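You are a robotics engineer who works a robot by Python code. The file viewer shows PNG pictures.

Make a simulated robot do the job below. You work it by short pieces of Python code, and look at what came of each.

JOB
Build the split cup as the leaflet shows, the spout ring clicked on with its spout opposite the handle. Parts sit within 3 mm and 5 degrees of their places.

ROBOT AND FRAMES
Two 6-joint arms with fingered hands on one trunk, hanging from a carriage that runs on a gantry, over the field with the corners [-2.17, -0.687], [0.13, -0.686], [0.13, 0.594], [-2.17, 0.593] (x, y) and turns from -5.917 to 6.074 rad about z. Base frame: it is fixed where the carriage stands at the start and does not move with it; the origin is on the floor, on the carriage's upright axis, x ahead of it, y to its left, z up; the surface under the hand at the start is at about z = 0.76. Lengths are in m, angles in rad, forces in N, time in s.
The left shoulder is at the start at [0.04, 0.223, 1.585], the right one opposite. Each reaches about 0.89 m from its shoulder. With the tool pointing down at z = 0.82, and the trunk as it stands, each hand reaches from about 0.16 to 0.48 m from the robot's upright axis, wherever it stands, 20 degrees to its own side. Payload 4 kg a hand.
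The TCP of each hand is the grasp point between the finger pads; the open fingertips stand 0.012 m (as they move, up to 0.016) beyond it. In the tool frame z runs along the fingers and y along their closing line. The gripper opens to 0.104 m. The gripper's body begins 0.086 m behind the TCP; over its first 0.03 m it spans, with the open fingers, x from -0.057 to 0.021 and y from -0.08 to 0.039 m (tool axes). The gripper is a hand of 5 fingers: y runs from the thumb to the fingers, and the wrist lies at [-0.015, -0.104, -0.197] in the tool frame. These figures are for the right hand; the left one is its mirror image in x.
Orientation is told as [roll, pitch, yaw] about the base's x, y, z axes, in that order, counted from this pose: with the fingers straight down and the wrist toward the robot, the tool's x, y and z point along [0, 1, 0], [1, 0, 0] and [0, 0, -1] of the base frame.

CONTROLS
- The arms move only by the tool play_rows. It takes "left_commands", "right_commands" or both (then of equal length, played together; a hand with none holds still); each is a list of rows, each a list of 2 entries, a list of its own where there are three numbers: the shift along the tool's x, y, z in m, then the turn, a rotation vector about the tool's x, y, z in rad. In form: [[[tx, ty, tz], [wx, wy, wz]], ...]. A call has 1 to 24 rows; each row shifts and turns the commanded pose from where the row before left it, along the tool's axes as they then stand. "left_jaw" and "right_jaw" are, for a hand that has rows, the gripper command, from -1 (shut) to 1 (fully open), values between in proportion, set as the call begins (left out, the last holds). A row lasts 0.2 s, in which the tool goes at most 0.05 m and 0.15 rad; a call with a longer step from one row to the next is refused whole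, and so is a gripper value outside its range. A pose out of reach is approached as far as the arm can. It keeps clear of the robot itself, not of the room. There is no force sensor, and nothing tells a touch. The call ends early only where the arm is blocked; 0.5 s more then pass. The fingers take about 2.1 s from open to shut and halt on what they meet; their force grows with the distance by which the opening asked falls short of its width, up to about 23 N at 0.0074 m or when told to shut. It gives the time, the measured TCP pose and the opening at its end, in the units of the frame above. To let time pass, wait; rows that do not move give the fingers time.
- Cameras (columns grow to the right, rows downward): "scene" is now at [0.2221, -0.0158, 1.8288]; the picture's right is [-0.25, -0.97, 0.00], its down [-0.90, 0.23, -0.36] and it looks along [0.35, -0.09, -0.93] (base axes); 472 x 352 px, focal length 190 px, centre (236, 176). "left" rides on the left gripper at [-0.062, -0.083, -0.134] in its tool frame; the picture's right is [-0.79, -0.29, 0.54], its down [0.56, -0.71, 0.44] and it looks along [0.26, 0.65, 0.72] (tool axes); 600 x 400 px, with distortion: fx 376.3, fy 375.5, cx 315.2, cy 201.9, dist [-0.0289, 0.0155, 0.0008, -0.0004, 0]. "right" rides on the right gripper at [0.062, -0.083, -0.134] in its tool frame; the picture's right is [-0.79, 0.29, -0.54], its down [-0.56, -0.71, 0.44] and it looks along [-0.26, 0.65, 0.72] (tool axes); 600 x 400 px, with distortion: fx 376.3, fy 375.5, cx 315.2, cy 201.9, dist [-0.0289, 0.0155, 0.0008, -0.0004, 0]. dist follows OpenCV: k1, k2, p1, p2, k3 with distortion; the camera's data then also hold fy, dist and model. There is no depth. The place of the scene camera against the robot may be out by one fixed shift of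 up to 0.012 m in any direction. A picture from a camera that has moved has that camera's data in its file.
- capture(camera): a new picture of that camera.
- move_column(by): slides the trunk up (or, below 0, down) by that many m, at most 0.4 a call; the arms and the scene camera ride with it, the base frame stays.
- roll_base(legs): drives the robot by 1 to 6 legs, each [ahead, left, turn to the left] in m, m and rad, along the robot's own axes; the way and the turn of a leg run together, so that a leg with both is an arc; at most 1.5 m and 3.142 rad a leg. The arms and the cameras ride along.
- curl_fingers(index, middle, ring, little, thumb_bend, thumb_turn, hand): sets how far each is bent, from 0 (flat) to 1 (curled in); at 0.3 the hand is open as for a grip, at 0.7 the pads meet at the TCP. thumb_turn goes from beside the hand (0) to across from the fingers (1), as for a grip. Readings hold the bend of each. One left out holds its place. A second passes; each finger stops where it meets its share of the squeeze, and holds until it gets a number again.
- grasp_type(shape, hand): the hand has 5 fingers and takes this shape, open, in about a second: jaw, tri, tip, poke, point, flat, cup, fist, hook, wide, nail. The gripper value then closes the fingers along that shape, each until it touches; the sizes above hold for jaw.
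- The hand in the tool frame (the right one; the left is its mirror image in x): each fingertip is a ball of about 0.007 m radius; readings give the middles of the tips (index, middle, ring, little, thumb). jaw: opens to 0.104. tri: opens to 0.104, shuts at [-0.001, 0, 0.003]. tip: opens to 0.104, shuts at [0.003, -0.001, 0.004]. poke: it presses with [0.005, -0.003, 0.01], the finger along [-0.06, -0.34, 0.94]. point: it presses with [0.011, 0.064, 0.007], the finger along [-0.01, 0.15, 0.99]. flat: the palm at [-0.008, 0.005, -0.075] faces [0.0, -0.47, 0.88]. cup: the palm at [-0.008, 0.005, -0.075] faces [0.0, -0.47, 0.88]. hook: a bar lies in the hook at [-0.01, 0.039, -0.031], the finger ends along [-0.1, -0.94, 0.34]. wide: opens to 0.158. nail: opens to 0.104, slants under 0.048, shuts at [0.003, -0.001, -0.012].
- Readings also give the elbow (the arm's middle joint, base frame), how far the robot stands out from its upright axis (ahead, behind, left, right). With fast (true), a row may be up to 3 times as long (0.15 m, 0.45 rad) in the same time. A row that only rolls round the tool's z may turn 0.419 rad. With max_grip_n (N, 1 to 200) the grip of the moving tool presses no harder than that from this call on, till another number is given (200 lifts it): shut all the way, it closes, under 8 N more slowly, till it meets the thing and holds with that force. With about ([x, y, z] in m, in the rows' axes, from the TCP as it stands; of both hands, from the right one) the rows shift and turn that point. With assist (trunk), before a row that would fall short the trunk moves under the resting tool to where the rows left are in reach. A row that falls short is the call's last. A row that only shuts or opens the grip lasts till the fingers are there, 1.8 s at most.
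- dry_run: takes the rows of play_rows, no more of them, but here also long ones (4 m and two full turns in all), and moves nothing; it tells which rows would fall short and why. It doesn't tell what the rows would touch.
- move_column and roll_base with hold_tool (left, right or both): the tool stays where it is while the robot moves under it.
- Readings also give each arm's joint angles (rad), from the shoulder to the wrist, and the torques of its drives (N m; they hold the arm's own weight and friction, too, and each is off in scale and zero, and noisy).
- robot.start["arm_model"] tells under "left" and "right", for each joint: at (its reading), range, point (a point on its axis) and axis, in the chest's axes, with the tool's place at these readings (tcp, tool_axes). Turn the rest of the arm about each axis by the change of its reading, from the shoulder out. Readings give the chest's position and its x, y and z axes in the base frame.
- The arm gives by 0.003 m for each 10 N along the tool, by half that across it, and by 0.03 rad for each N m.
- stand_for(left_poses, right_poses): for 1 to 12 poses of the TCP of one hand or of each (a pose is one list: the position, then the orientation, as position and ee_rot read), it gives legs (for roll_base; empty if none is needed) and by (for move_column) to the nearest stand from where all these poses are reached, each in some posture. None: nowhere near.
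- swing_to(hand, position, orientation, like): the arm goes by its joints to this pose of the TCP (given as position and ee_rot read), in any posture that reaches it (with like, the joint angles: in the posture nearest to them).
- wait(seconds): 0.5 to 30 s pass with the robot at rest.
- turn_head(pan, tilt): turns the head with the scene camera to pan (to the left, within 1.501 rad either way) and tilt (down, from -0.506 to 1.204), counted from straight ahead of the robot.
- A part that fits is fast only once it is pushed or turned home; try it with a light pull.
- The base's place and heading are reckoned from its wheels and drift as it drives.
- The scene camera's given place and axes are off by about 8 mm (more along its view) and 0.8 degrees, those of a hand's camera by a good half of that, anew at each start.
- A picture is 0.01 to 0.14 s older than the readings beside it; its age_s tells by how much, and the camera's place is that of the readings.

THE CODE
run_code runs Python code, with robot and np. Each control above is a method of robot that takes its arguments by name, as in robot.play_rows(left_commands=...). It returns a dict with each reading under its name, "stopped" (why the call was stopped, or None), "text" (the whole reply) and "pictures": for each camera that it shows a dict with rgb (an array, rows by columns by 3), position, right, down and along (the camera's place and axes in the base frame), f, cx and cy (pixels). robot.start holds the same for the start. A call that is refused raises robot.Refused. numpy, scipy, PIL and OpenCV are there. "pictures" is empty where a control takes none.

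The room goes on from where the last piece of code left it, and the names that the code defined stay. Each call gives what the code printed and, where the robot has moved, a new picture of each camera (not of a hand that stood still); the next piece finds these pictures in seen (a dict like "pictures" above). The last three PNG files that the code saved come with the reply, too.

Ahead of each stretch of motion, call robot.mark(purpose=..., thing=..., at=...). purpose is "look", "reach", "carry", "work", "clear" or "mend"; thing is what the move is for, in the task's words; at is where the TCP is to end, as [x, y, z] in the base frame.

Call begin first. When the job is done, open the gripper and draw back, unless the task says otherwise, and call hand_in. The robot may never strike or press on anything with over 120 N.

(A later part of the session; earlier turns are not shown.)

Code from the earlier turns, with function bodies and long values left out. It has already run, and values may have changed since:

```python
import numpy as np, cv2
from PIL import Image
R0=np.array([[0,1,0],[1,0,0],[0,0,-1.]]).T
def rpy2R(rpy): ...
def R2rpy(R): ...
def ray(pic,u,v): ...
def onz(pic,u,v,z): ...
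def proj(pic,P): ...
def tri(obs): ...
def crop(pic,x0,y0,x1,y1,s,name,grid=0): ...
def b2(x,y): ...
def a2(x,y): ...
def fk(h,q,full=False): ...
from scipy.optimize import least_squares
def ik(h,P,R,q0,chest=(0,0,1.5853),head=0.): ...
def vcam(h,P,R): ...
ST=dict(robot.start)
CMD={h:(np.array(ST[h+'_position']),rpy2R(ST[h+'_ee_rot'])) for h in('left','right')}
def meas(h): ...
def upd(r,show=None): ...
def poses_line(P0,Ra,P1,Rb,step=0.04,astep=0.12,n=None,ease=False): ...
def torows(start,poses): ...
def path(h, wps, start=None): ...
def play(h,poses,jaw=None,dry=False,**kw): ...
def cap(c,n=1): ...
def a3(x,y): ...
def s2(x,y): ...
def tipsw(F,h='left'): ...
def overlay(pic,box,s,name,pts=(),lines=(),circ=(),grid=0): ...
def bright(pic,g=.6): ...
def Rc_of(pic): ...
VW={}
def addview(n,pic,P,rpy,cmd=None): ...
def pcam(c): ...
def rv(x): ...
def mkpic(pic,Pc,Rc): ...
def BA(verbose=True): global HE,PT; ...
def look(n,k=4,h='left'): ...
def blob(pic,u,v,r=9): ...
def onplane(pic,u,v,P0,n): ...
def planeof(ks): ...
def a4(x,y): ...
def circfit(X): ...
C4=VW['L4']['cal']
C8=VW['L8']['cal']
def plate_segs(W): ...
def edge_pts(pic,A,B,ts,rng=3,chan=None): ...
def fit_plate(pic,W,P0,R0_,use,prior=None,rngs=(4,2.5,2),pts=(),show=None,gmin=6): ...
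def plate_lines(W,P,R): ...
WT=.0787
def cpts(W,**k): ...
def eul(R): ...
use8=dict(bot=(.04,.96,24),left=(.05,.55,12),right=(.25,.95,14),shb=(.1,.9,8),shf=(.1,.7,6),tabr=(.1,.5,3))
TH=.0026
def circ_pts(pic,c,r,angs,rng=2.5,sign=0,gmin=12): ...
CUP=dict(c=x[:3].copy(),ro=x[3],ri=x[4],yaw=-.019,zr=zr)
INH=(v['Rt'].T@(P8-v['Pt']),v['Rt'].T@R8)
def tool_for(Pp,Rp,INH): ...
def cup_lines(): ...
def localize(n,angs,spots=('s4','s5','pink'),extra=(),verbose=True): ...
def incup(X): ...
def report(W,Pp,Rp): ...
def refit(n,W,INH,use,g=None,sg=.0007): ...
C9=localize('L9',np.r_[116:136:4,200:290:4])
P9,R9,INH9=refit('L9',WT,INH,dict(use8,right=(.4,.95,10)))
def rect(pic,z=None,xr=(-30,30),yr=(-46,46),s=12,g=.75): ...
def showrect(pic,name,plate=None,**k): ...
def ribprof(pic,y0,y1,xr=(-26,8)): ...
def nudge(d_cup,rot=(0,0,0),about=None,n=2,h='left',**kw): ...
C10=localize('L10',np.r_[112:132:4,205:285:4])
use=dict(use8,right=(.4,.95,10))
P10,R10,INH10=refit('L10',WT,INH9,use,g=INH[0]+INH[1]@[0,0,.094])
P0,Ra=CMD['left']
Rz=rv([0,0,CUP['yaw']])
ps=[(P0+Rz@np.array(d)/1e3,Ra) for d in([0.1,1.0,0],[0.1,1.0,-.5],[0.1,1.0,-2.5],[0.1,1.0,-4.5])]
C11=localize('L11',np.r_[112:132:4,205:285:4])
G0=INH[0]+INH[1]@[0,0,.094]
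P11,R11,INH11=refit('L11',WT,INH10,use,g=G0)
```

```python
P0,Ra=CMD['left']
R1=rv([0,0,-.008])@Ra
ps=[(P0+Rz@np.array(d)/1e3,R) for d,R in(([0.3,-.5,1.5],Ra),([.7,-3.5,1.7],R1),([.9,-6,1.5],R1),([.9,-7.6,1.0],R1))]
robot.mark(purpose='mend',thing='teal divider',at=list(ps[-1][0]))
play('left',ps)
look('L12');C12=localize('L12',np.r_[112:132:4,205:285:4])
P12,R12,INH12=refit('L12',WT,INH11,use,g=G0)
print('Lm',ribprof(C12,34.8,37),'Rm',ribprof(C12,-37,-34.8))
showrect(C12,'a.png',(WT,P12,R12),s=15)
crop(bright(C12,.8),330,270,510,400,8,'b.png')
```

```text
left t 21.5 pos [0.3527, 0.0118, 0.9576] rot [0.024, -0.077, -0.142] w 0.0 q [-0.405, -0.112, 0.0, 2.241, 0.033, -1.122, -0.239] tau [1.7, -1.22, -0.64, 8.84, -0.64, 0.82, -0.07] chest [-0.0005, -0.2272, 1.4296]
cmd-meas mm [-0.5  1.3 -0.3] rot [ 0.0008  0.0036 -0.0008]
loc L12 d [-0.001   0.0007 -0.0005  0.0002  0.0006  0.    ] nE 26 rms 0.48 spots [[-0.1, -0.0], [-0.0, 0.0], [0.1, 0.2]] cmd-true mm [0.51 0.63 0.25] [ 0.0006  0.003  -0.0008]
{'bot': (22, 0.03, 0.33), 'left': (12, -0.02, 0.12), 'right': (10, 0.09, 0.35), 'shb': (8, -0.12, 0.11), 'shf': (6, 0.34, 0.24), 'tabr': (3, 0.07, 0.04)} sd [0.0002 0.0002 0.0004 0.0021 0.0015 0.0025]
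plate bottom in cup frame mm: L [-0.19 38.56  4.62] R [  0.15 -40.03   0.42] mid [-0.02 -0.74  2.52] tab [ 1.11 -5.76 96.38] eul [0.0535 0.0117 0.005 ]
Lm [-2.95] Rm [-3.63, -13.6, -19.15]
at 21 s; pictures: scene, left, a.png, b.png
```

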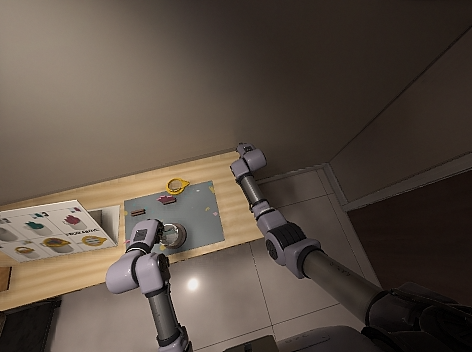

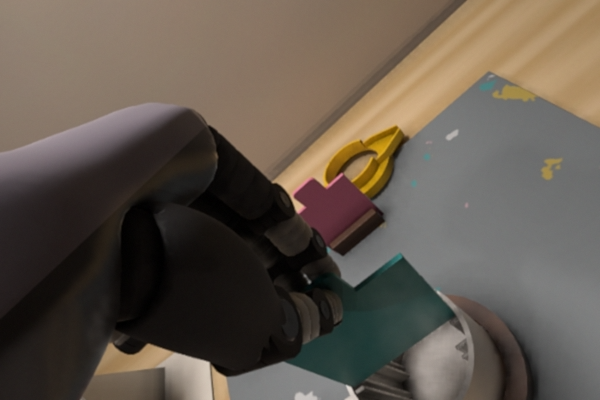

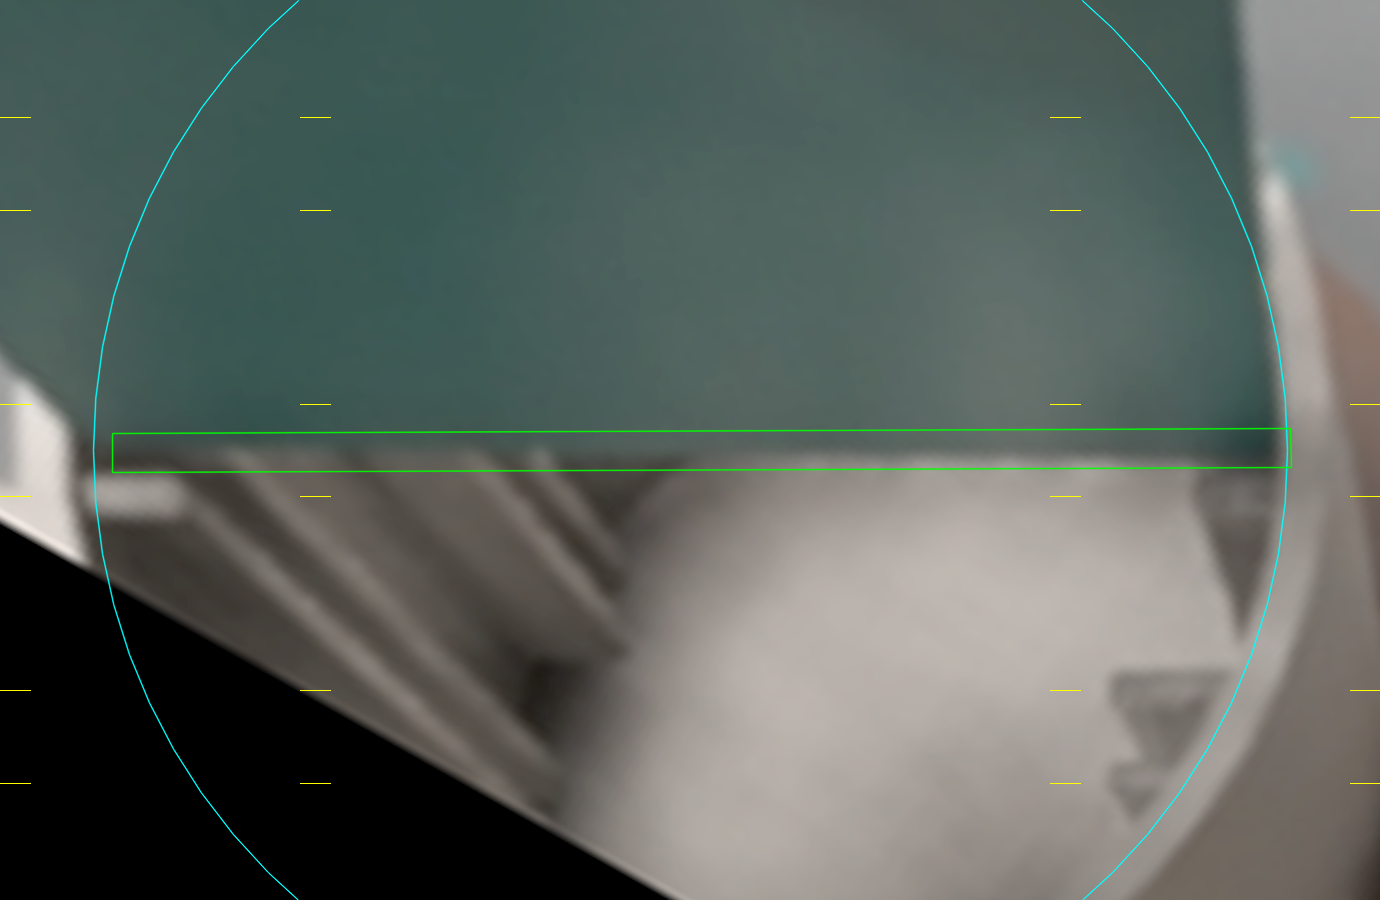

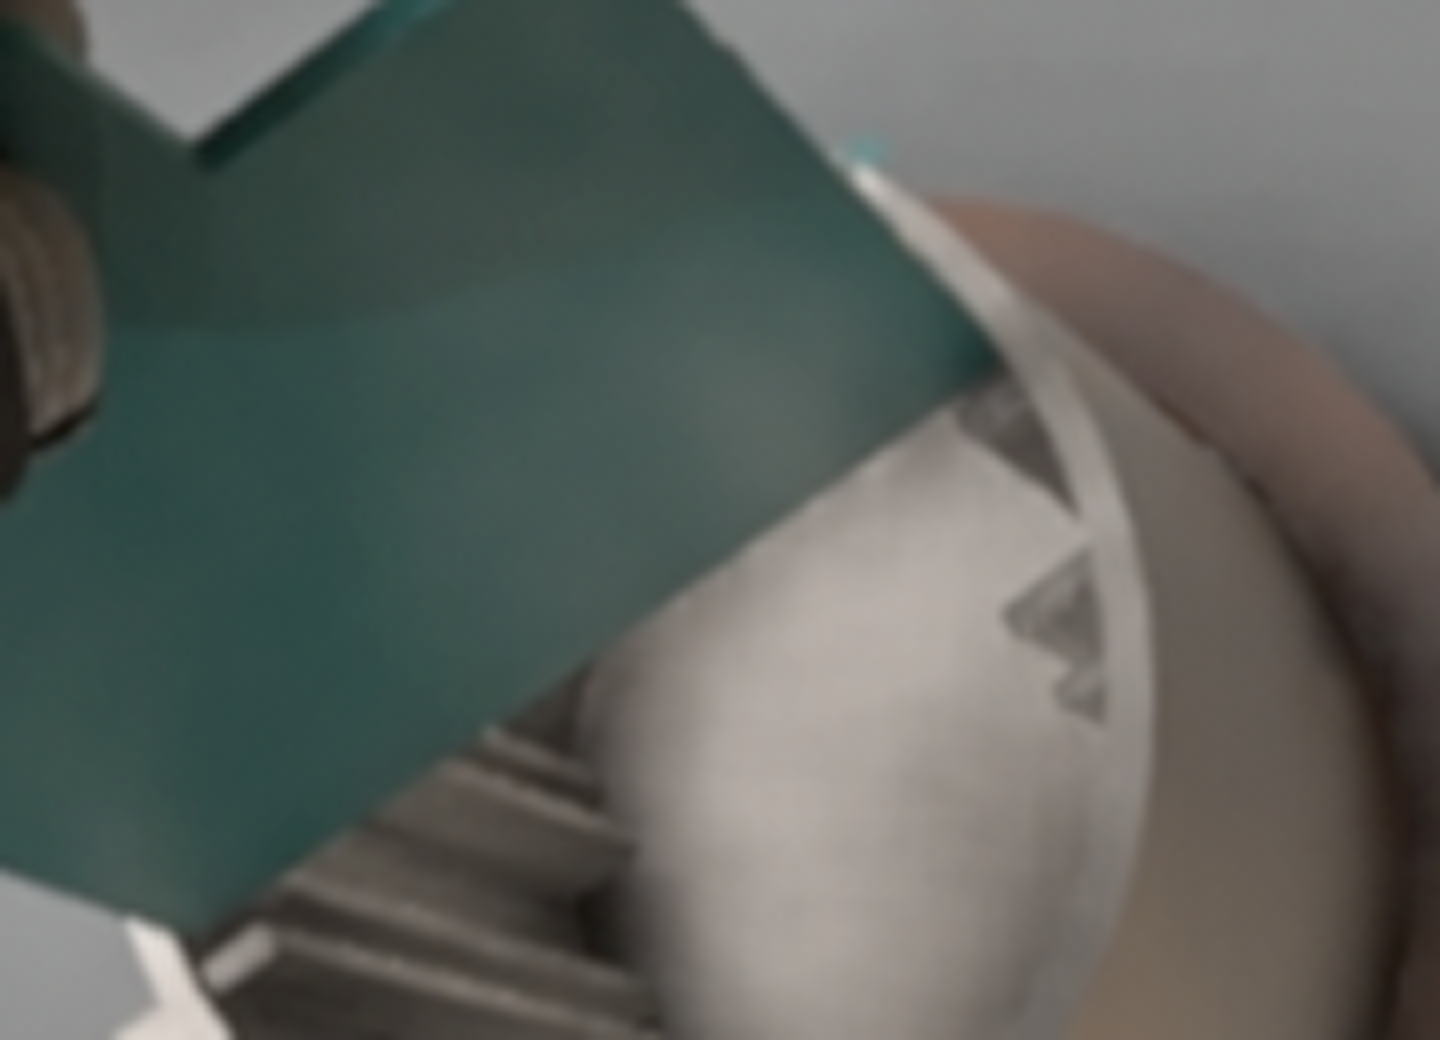

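```python
P0,Ra=CMD['left']
ps=[(P0+Rz@np.array(d)/1e3,Ra) for d in([0.1,0,-2],[0.1,0.1,-4],[0.1,.2,-6.5],[0.1,.4,-9])]
robot.mark(purpose='carry',thing='teal divider',at=list(ps[-1][0]))
play('left',ps)
look('L13');C13=localize('L13',np.r_[120:132:4,205:275:4])
usei=dict(bot=(.15,.85,20),left=(.2,.55,10),right=(.45,.95,10),shb=(.1,.9,8),shf=(.1,.7,6),tabr=(.1,.5,3))
P13,R13,INH13=refit('L13',WT,INH12,usei,g=G0)
print('Lm',ribprof(C13,34.8,37),'Rm',ribprof(C13,-37,-34.8))
showrect(C13,'a.png',(WT,P13,R13),s=15)
crop(bright(C13,.8),310,250,510,400,7,'b.png')
```

```text
left t 22.6 pos [0.3518, 0.013, 0.9474] rot [0.022, -0.077, -0.142] w 0.0 q [-0.41, -0.103, 0.0, 2.211, 0.04, -1.089, -0.236] tau [1.1, -1.05, -0.7, 8.52, -0.64, 0.86, -0.08] chest [-0.0005, -0.2272, 1.4296]
cmd-meas mm [0.5 0.5 0.9] rot [ 0.0028  0.0033 -0.0006]
loc L13 d [ 0.0008  0.0009  0.0001  0.0001  0.0017 -0.0032] nE 26 rms 0.66 spots [[0.1, 0.1], [0.1, 0.1], [0.4, -0.0]] cmd-true mm [-0.21 -0.35  0.78] [0.0027 0.0016 0.0026]
{'bot': (17, -0.02, 0.09), 'left': (10, -0.01, 0.15), 'right': (10, 0.03, 0.26), 'shb': (8, -0.13, 0.09), 'shf': (6, 0.35, 0.32), 'tabr': (3, 0.05, 0.03)} sd [0.0002 0.0002 0.0004 0.0024 0.0015 0.0029]
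plate bottom in cup frame mm: L [-0.4  38.94 -5.44] R [ -0.23 -39.68  -8.83] mid [-0.32 -0.37 -7.13] tab [ 2.37 -4.41 86.74] eul [0.0431 0.0285 0.0034]
Lm [-2.79, -10.45] Rm [-2.98, -13.78, -18.54]
at 23 s; pictures: scene, left, a.png, b.png
```

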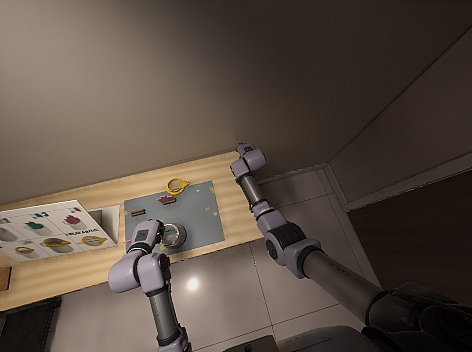

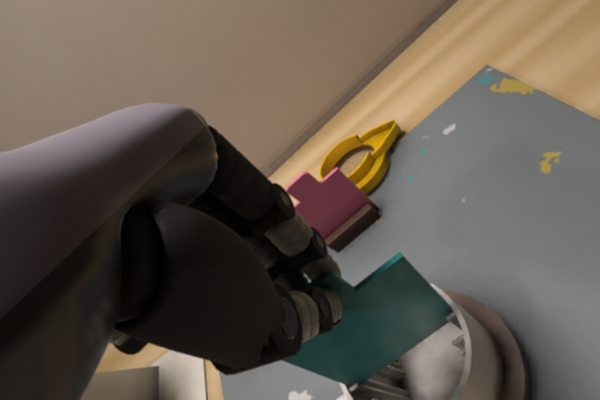

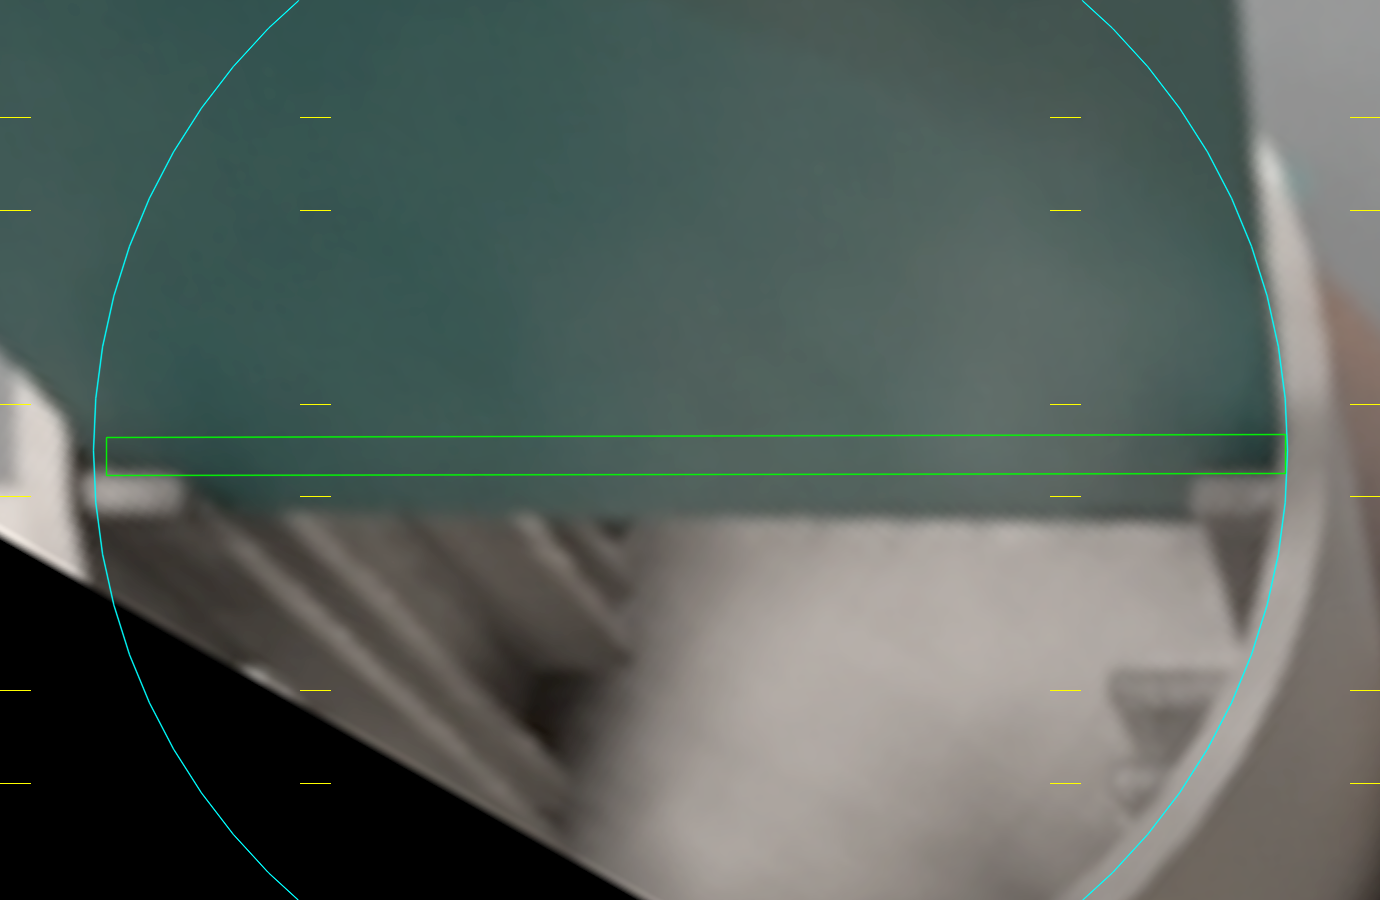

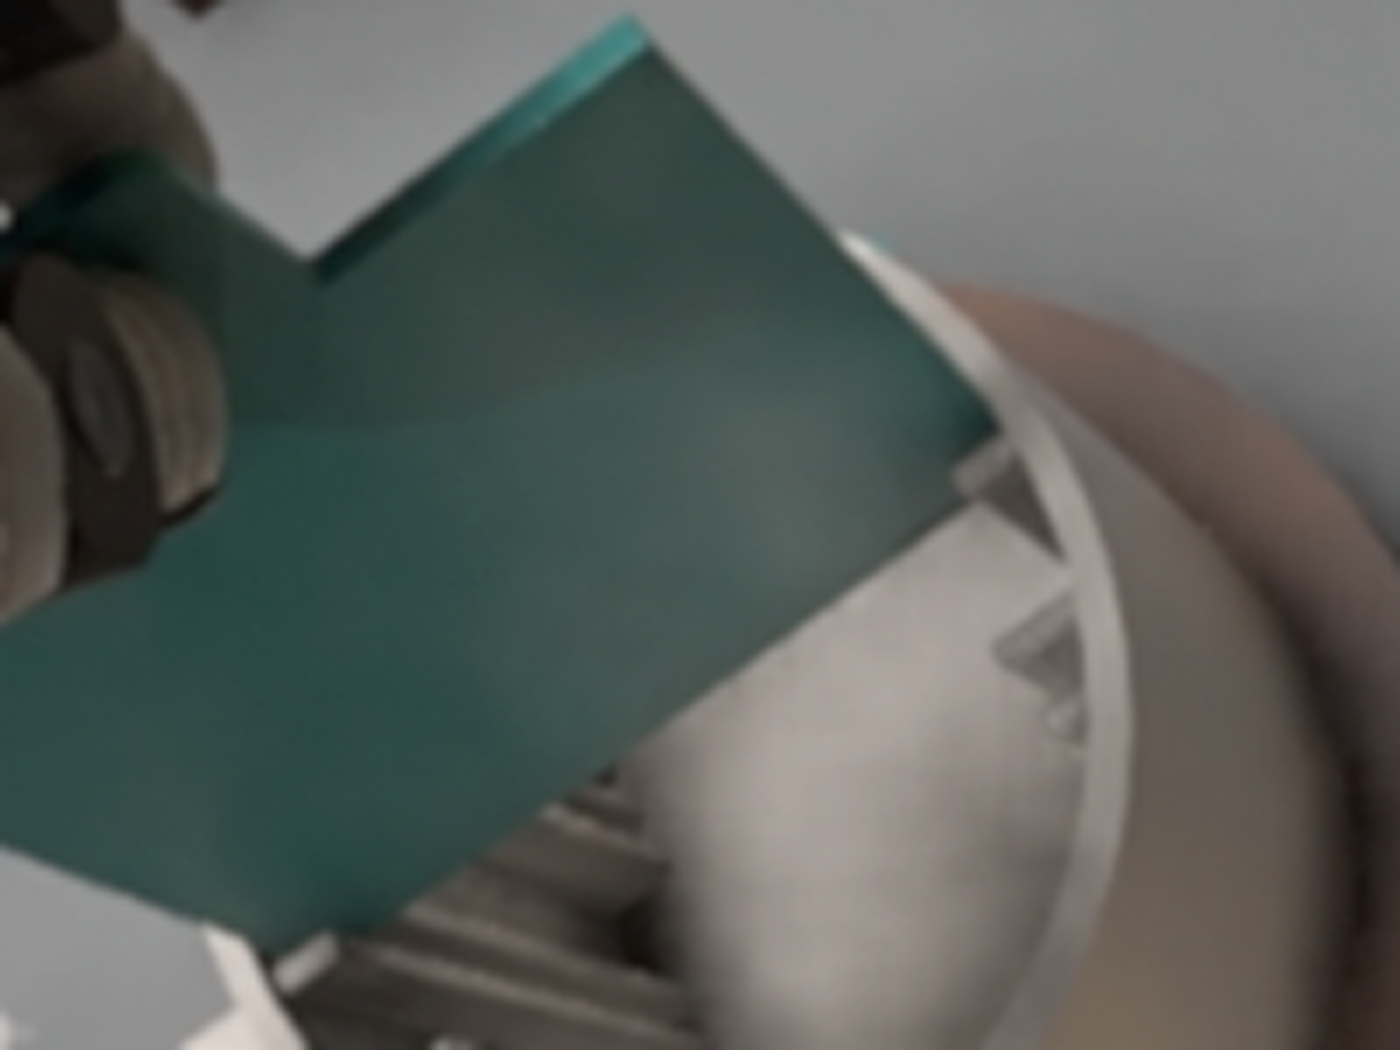

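```python
n_=rv([0,0,CUP['yaw']])@[1,0,0]
Xb=onplane(C4,*a4(765,652),CUP['c']+n_*.0152,n_);print('rib foot',Xb,incup(Xb))
P0,Ra=CMD['left']
dR=rv(Rz@[-.043,-.024,0]);Pa=P13+dR@(P0-P13)+Rz@[.0003,.0003,0]
zfloor=.7745
dz=P13[2]-zfloor;print(dz,Pa-P0)
ps=poses_line(P0,Ra,Pa-[0,0,.016],dR@Ra,n=4)+poses_line(Pa-[0,0,.016],dR@Ra,Pa-[0,0,dz-.008],dR@Ra,n=6)+poses_line(Pa-[0,0,dz-.008],dR@Ra,Pa-[0,0,dz-.001],dR@Ra,n=2)
robot.mark(purpose='carry',thing='teal divider',at=list(ps[-1][0]))
play('left',ps)
C14=look('L14');v=VW['L14']
overlay(bright(C14,.8),(290,200,540,400),5.5,'a.png',lines=plate_lines(WT,v['Pt']+v['Rt']@INH13[0],v['Rt']@INH13[1])+cup_lines())
```

```text
rib foot [ 0.3647 -0.0084  0.7738] [ 15.2    -28.5361 -80.9832]
0.07313295554688592 [-0.002   0.0047  0.0002]
left t 25.3 pos [0.3501, 0.0172, 0.8753] rot [-0.019, -0.102, -0.138] w 0.0 q [-0.431, -0.021, 0.0, 1.988, 0.145, -0.824, -0.213] tau [0.91, -0.06, -0.51, 8.93, -0.73, 0.91, -0.15] chest [-0.0005, -0.2272, 1.4296]
cmd-meas mm [0.2 1.  1.1] rot [ 0.0033 -0.0009 -0.0009]
at 25 s; pictures: scene, left, a.png
```

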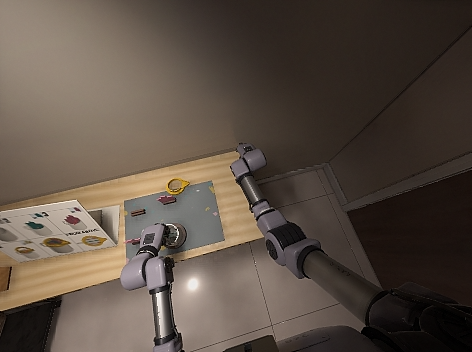

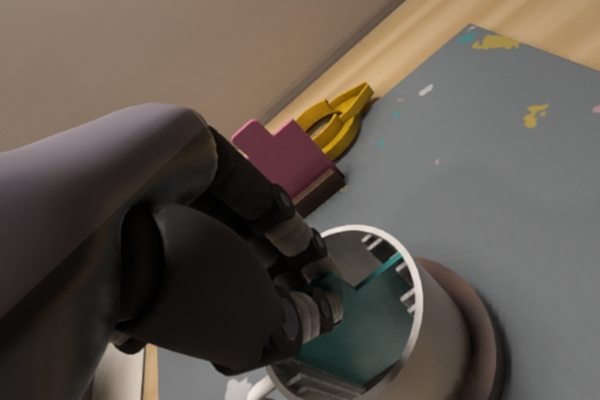

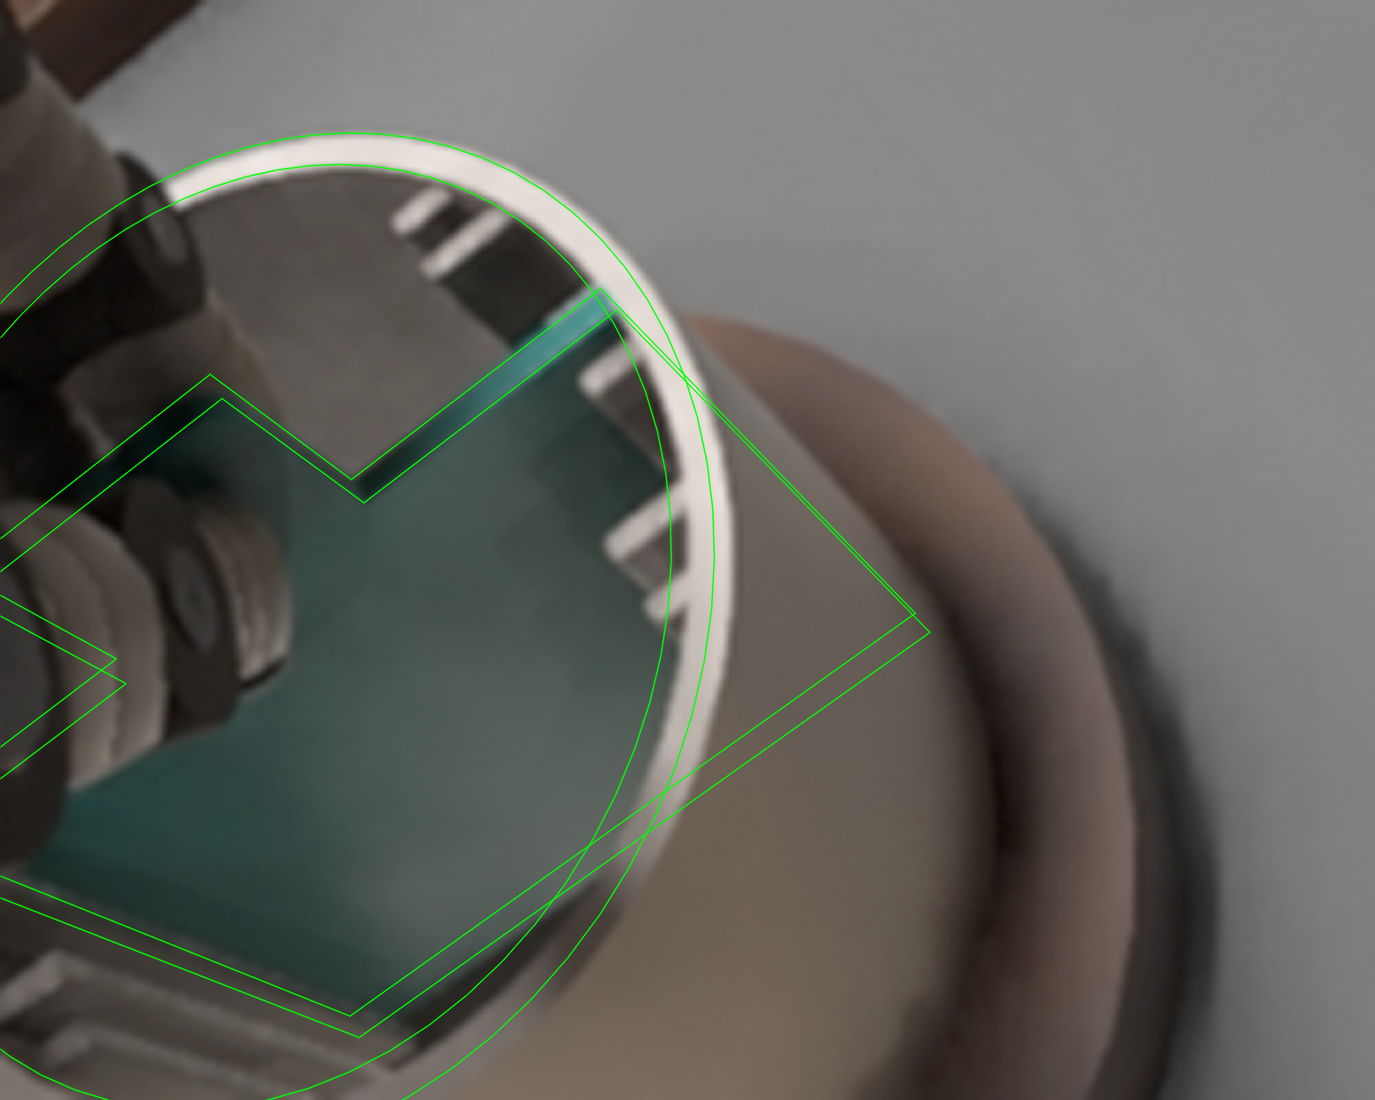

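```python
C14=localize('L14',[])
def fit_rim(views,x0=None,fixr=False):
    x=np.r_[CUP['c'],CUP['ro'],CUP['ri']] if x0 is None else np.array(x0)
    for it in range(4):
        E=[]
        for pic,angs in views:
            for j,sg in((3,-1),(4,1)): E+=[(pic,j,a,uv,n) for a,uv,n in circ_pts(pic,x[:3],x[j],np.radians(angs),sign=sg,rng=4 if it==0 else 2)]
        s=least_squares(lambda x:[(proj(pic,x[:3]+x[j]*np.array([np.cos(a),np.sin(a),0]))[0]-uv)@n/.3 for pic,j,a,uv,n in E]+([(x[3]-CUP['ro'])/1e-5,(x[4]-CUP['ri'])/1e-5] if fixr else []),x,x_scale=1e-3,loss='soft_l1');x=s.x
    print('rim',x,len(E),np.std(s.fun)*.3);return x
A14=np.r_[205:360:5]
fit_rim([(C14,A14)],fixr=True)
fit_rim([(C14,A14),(C4,np.arange(0,360,6))])
C14=localize('L14',A14)
P14,R14,INH14=refit('L14',WT,INH13,dict(shb=(.25,.9,8),shf=(.15,.7,6),tabr=(.1,.5,3),bot=(.15,.4,6)),g=G0)
crop(bright(C14,.8),290,200,460,400,6.5,'a.png',grid=10)
showrect(C14,'b.png',s=15)
```

```text
loc L14 d [ 0.0001  0.0003  0.0004 -0.0002 -0.     -0.0003] nE 0 rms 0.35 spots [[0.0, -0.0], [0.1, -0.0], [-0.0, -0.0]] cmd-true mm [0.13 0.69 0.71] [ 0.0035 -0.0009 -0.0006]
rim [0.348  0.0196 0.8599 0.0431 0.0398] 55 0.15958261409267718
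rim [0.3508 0.0201 0.8567 0.0435 0.0402] 174 0.43577247641549305
loc L14 d [ 0.0014  0.001   0.0002 -0.0006  0.0023 -0.0049] nE 55 rms 0.7 spots [[0.1, 0.1], [0.0, -0.0], [0.5, -0.0]] cmd-true mm [-1.23 -0.06  0.88] [ 0.0039 -0.0032  0.004 ]
{'shb': (8, -0.11, 0.19), 'shf': (6, 0.43, 0.57), 'tabr': (3, -0.01, 0.03), 'bot': (6, -0.03, 0.12)} sd [0.0004 0.0031 0.0006 0.0349 0.0055 0.023 ]
plate bottom in cup frame mm: L [ -0.51  37.72 -79.37] R [ -0.46 -40.97 -78.4 ] mid [ -0.48  -1.62 -78.89] tab [ 0.97 -0.46 15.09] eul [-0.0124  0.0155  0.0005]
at 25 s; pictures: a.png, b.png
```

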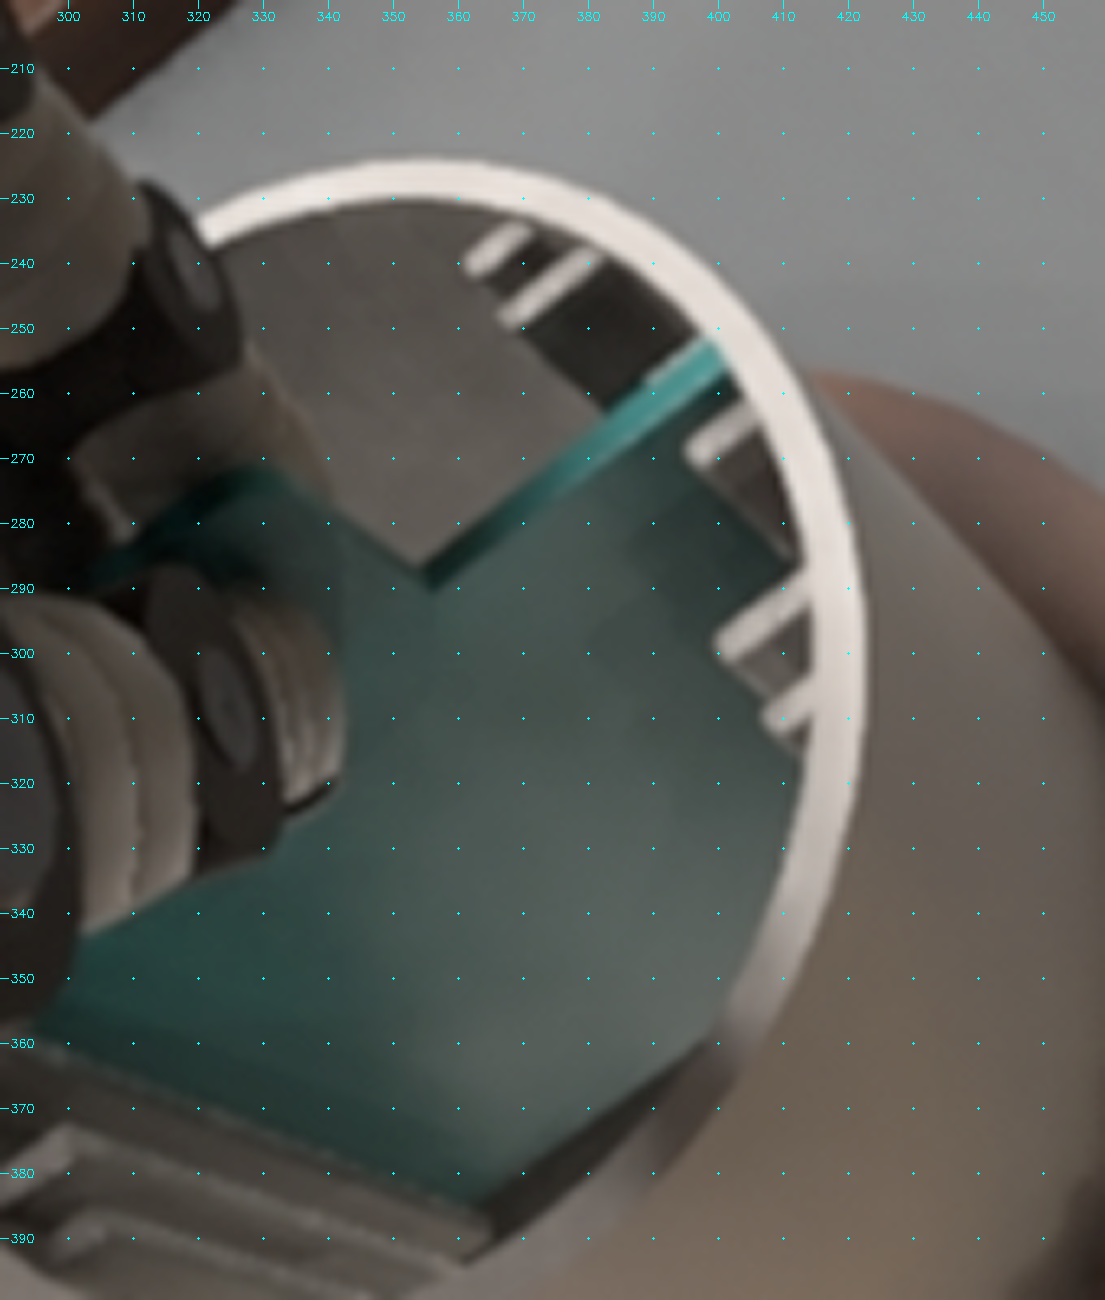

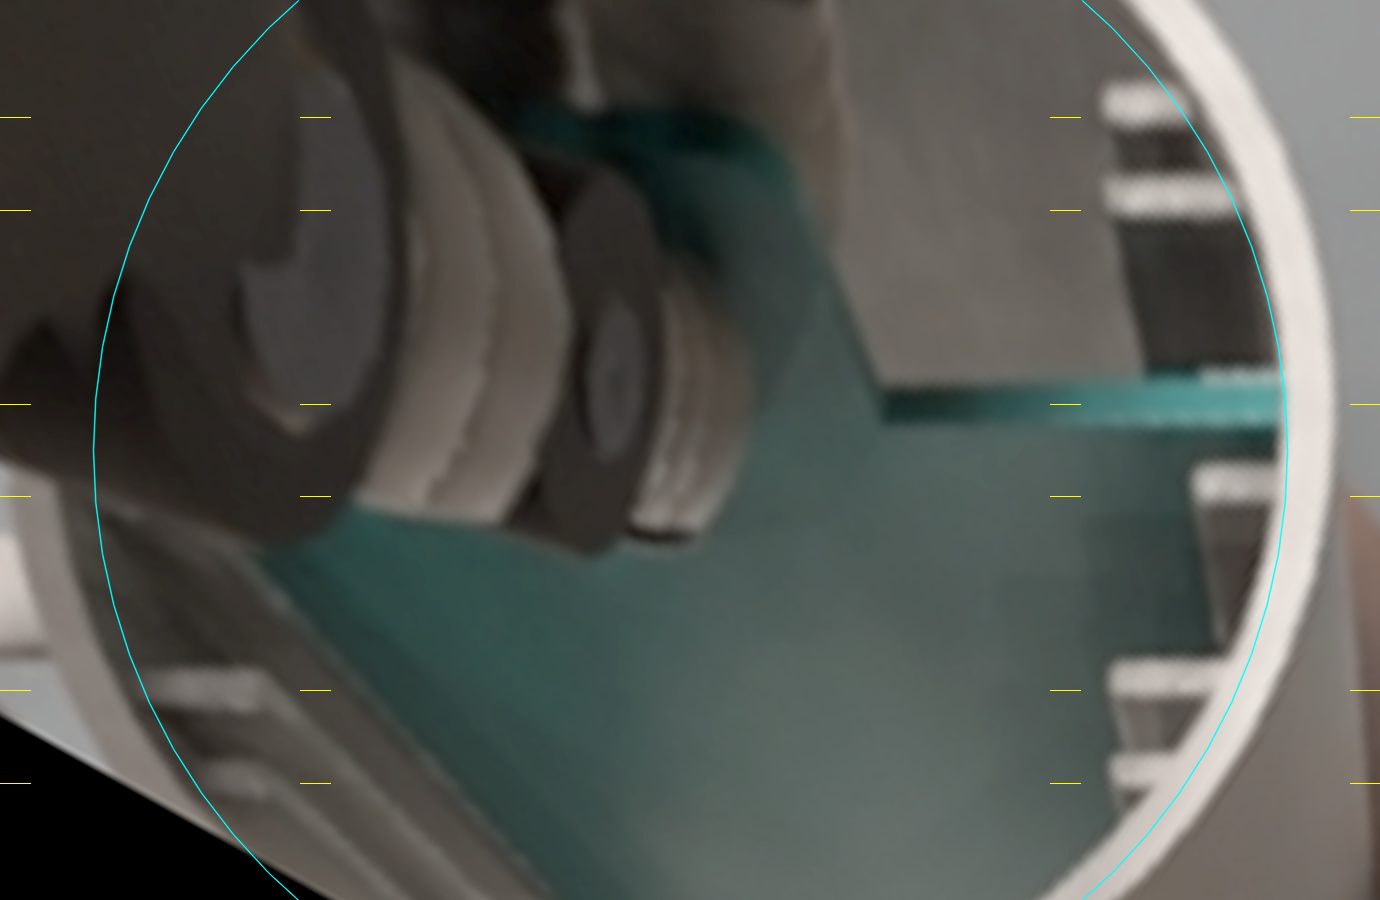

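```python
P0,Ra=CMD['left']
robot.mark(purpose='carry',thing='teal divider',at=list(P0-[0,0,.0022]))
play('left',[(P0-[0,0,.0022],Ra)])
P0,Ra=CMD['left']
robot.mark(purpose='clear',thing='teal divider',at=list(P0+[0,0,.036]))
play('left',[(P0,Ra)],jaw=-.5)
play('left',path('left',[(P0+[0,0,.012],Ra,.012),(P0+[0,0,.036],Ra,.024)]))
look('L15');C15=localize('L15',[])
x15=fit_rim([(C15,np.r_[100:130:5,200:360:5])],fixr=True)
crop(bright(C15,.8),290,200,520,400,6,'a.png',grid=10)
```

```text
left t 25.8 pos [0.3491, 0.0171, 0.8738] rot [-0.019, -0.103, -0.137] w 0.0 q [-0.429, -0.021, 0.0, 1.981, 0.145, -0.817, -0.213] tau [1.4, 0.11, -0.46, 8.59, -0.69, 0.89, -0.14] chest [-0.0005, -0.2272, 1.4296]
cmd-meas mm [1.2 1.1 0.4] rot [ 0.0034  0.0001 -0.0019]
left t 27.3 pos [0.3492, 0.017, 0.8737] rot [-0.019, -0.103, -0.137] w 0.026 q [-0.429, -0.021, 0.0, 1.981, 0.145, -0.817, -0.213] tau [0.83, -0.11, -0.58, 8.76, -0.83, 0.83, -0.11] chest [-0.0005, -0.2273, 1.4296]
cmd-meas mm [1.1 1.2 0.5] rot [ 0.0034  0.0001 -0.0019]
left t 28.1 pos [0.3498, 0.0189, 0.9096] rot [-0.016, -0.104, -0.137] w 0.0265 q [-0.443, -0.024, 0.0, 2.105, 0.131, -0.925, -0.195] tau [1.26, -0.09, -0.55, 8.34, -0.72, 0.77, -0.07] chest [-0.0005, -0.2272, 1.4296]
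cmd-meas mm [ 0.5 -0.7  0.6] rot [ 0.0006  0.0015 -0.0022]
loc L15 d [-0.0006 -0.0011  0.     -0.0002  0.0005 -0.0007] nE 0 rms 0.52 spots [[0.1, 0.0], [0.1, -0.1], [0.0, 0.1]] cmd-true mm [1.08 0.36 0.59] [ 0.0008  0.001  -0.0015]
rim [0.3489 0.0194 0.8589 0.0431 0.0398] 66 0.14424116941659684
at 28 s; pictures: scene, left, a.png
```

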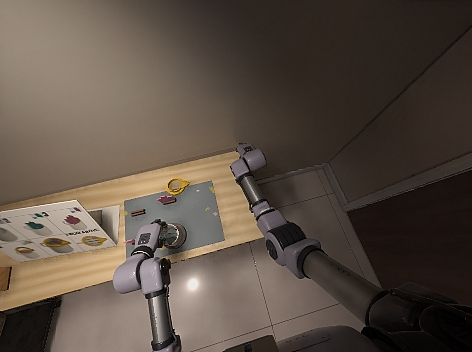

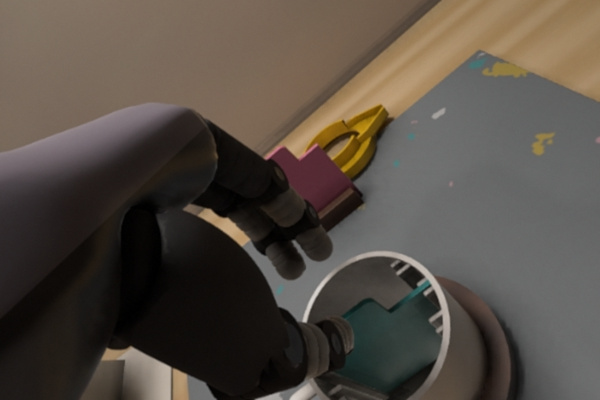

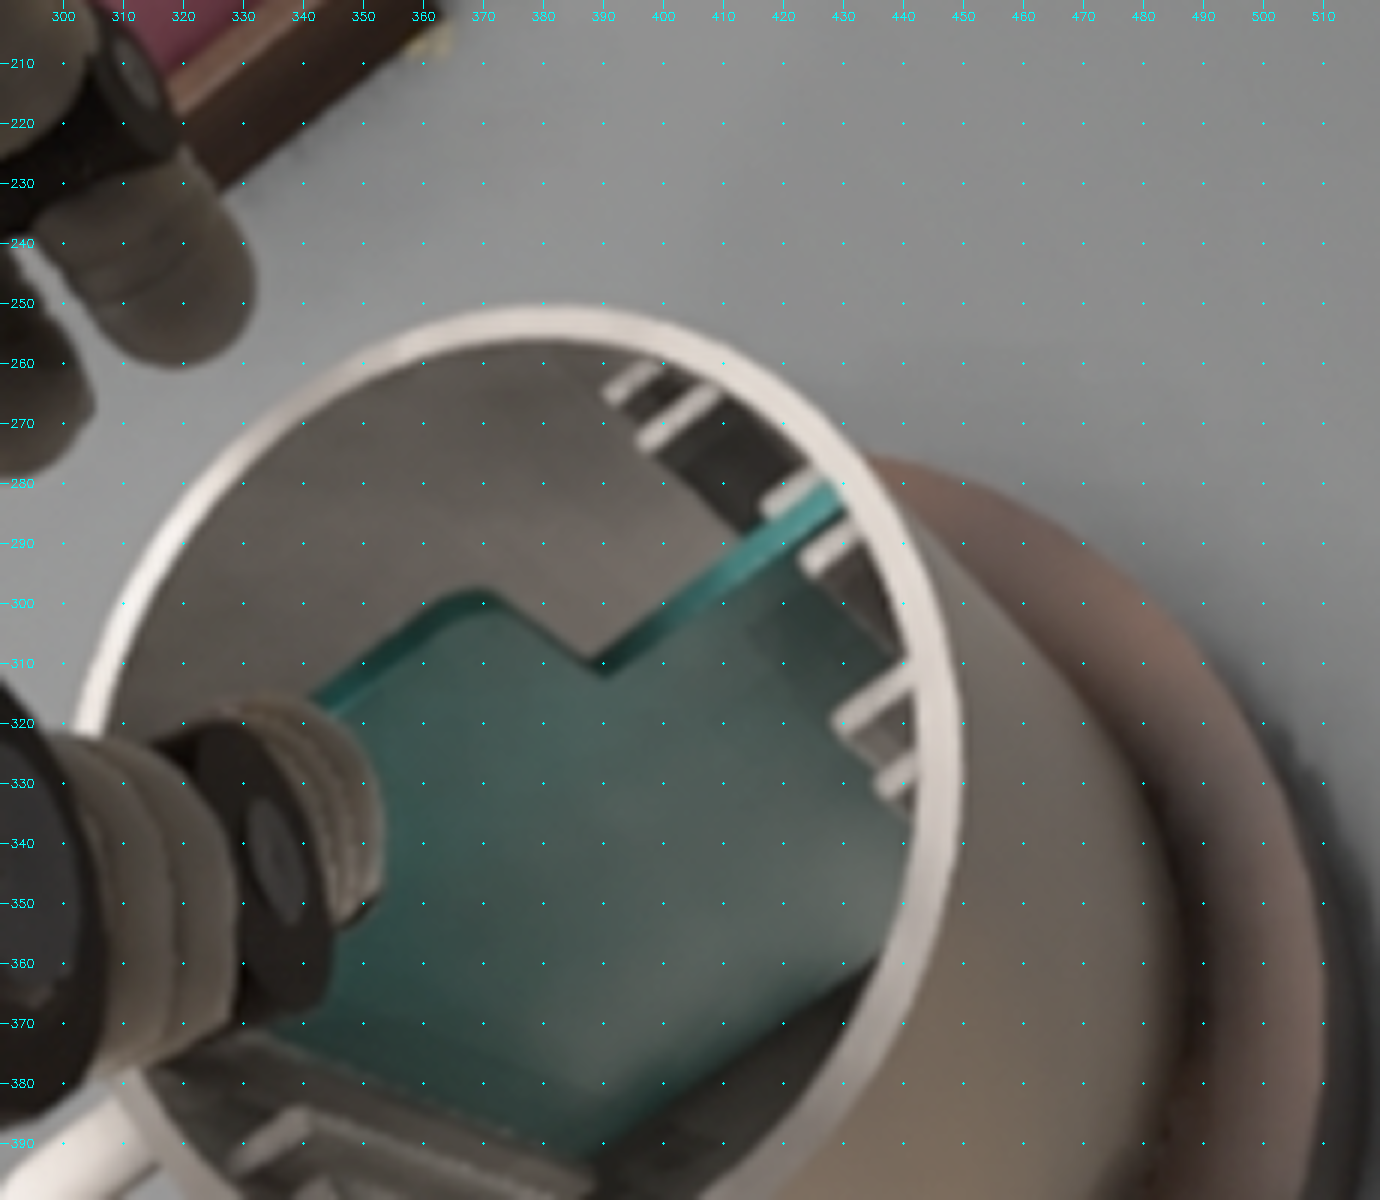

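```python
x15=fit_rim([(C15,np.r_[100:130:5,200:360:5,0:50:5])],fixr=True)
CUP['c'][:2]=x15[:2]
print('Rf',ribprof(C15,-31.5,-29,xr=(12,26)),'Rm',ribprof(C15,-37,-35,xr=(-6,-1)),'Rn',ribprof(C15,-31,-29,xr=(-26,-12)),'Ln',ribprof(C15,29,31,xr=(-26,-12)))
showrect(C15,'a.png',s=15)
WR=.0674
C8=VW['L8']['cal'];C5=VW['L5']['cal'];C6=VW['L6']['cal']
for k in PT:
    if k.startswith('r'): print(k,PT[k])
for c in (C4,C8):
    Pp,Rp=fit_plate(c,WR,np.array([.5131,.0177,.7707]),rv([0,-.01,-.02]),dict(left=(.3,.95,12),right=(.3,.95,12),shb=(.1,.9,6),shf=(.1,.9,6),tabr=(.2,.8,4)),prior=lambda P,R:np.r_[(P[2]-.7705)/.0003,eul(R)[0]/.003,(eul(R)[2]+.02)/.005,eul(R)[1]/.02])
    print(Pp,eul(Rp),Pp+Rp@[0,0,.096])
```

```text
rim [0.3489 0.0194 0.859  0.0431 0.0398] 85 0.14183024028368876
Rf [23.24, 17.03] Rm [-2.07] Rn [-15.08, -21.22] Ln [-15.97, -21.52]
r2_TL [0.365  0.2043 0.8522]
r2_TR [0.3626 0.1361 0.8539]
r2_IR [0.363  0.1572 0.8535]
r2_IL [0.3637 0.1828 0.8533]
r2_BR [0.3657 0.1372 0.7702]
r1_TL [0.512  0.0512 0.8524]
r1_IL [0.5117 0.0303 0.8525]
r1_BL [0.5133 0.051  0.7733]
r1_TR [ 0.5106 -0.0157  0.853 ]
r1_IR [0.5105 0.0045 0.8532]
{'left': (12, 0.01, 0.02), 'right': (12, 0.0, 0.18), 'shb': (6, 0.83, 0.02), 'shf': (6, -0.84, 0.02), 'tabr': (4, -0.03, 0.08)} sd [0.0012 0.0002 0.0003 0.0027 0.0156 0.005 ]
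[0.5114 0.0174 0.7705] [ 0.0007  0.0053 -0.0201] [0.5119 0.0173 0.8665]
{'left': (12, -0.09, 0.08), 'right': (12, 0.12, 0.28), 'shb': (6, 1.5, 0.08), 'shf': (6, -0.57, 0.09), 'tabr': (4, 0.1, 0.02)} sd [0.0012 0.0002 0.0004 0.0027 0.0157 0.0086]
[0.5158 0.0175 0.7703] [-0.0004 -0.0363 -0.0266] [0.5123 0.0176 0.8663]
at 28 s; pictures: a.png
```

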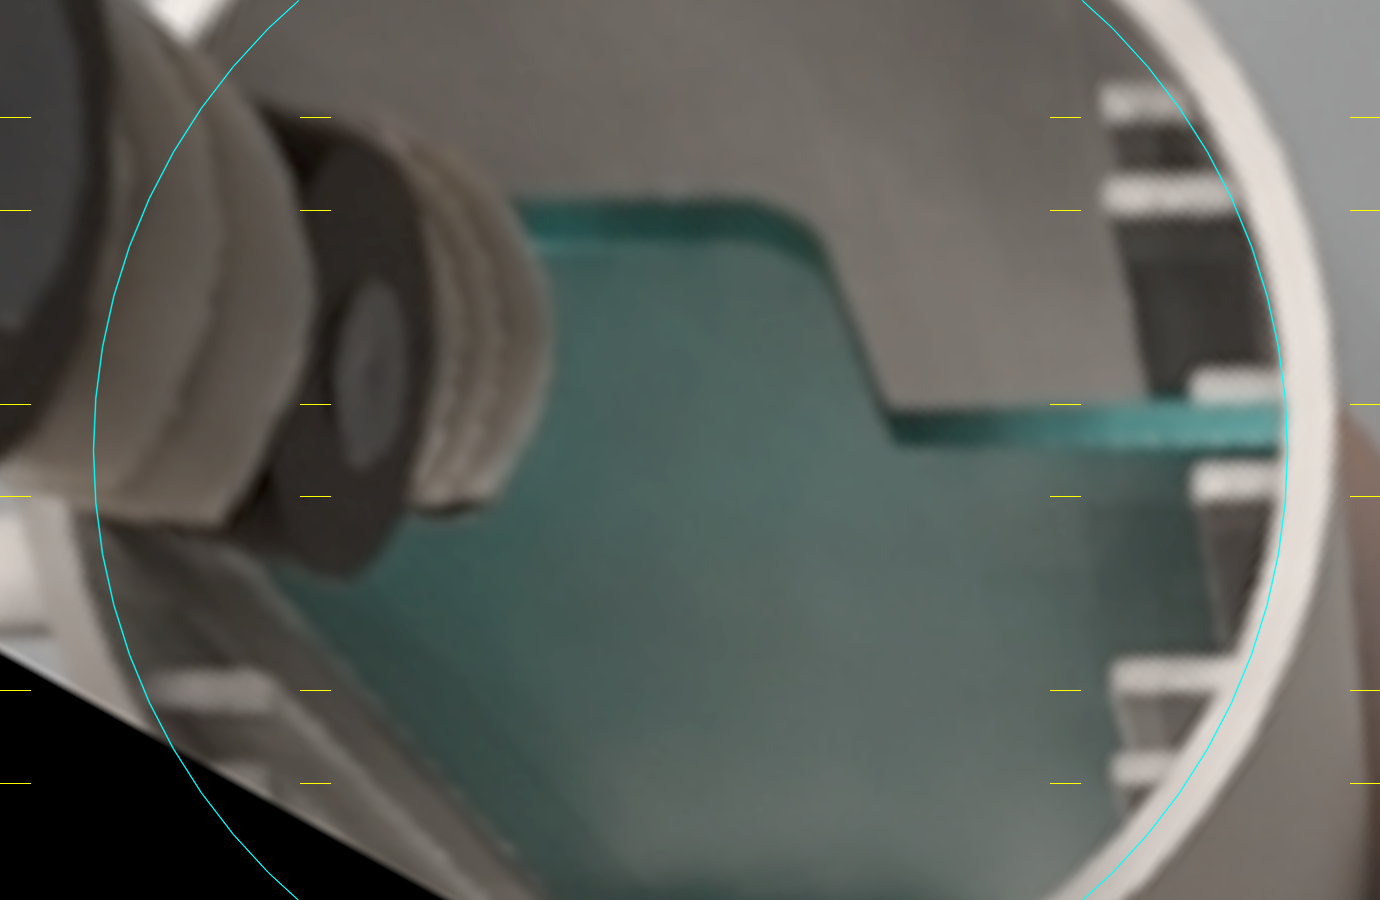

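```python
CUP['zr']=.8556;CUP['yaw']=-.003
print('Rf',ribprof(C15,-31.5,-29,xr=(12,26)),'Rn',ribprof(C15,-31,-29,xr=(-26,-12)),'Ln',ribprof(C15,29,31,xr=(-26,-12)))
Rz=rv([0,0,CUP['yaw']])
print('in-hand',eul(R0@INH9[1]),eul(R0@INH13[1]))
RIN=R0.T@rv([0,0,.112])@rv([0,.07,0])
gt=np.array([.0019,-.0017,.0048])
Rg=rv([0,0,-.02])@RIN.T;Pg=np.array([.5123,.0176,.8665])-Rg@gt+[.001,.0005,.0008]
print(Pg,R2rpy(Rg),ik('left',Pg,Rg,ST['left_joint angles'],ST['chest position']))
robot.mark(purpose='reach',thing='red divider',at=list(Pg))
ps=path('left',[(Pg+[-.03,0,.042],Rg,.035),(Pg+[-.006,0,.036],Rg,.03),(Pg+[0,0,.02],Rg,.02),(Pg,Rg,.01)])
play('left',ps,jaw=-.45)
look('L16');C16=localize('L16',[],spots=())
overlay(bright(C16,.8),(260,170,520,400),5.5,'a.png',lines=plate_lines(WR,np.array([.5135,.0176,.7705]),rv([0,-.012,-.02])),circ=[(t,.007) for t in tipsw(ST)[[0,1,4]]],grid=10)
```

```text
Rf [22.16, 16.01] Rn [-15.94, -22.04] Ln [-15.88, -21.38]
in-hand [-0.014   0.0763  0.1152] [0.0311 0.1059 0.1279]
[0.5144 0.016  0.8722] [ 0.0078 -0.0696 -0.1323] (array([ 0.0572, -0.0346,  0.    ,  1.5474,  0.0678, -0.8955, -0.1683]), np.float64(5.192248744632647e-11))
left t 30.1 pos [0.5169, 0.0146, 0.8704] rot [0.002, -0.071, -0.132] w 0.0284 q [0.065, -0.038, 0.0, 1.532, 0.075, -0.885, -0.176] tau [9.17, -0.4, -0.55, 8.89, -0.84, 0.9, -0.14] chest [-0.0004, -0.2273, 1.4296]
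cmd-meas mm [-2.5  1.4  1.8] rot [0.006  0.0007 0.0001]
loc L16 d [-0.0012  0.0005  0.0004 -0.     -0.0001 -0.0001] nE 0 rms 0.75 spots [] cmd-true mm [-1.28  0.94  1.42] [0.006  0.0008 0.0002]
at 30 s; pictures: scene, left, a.png
```

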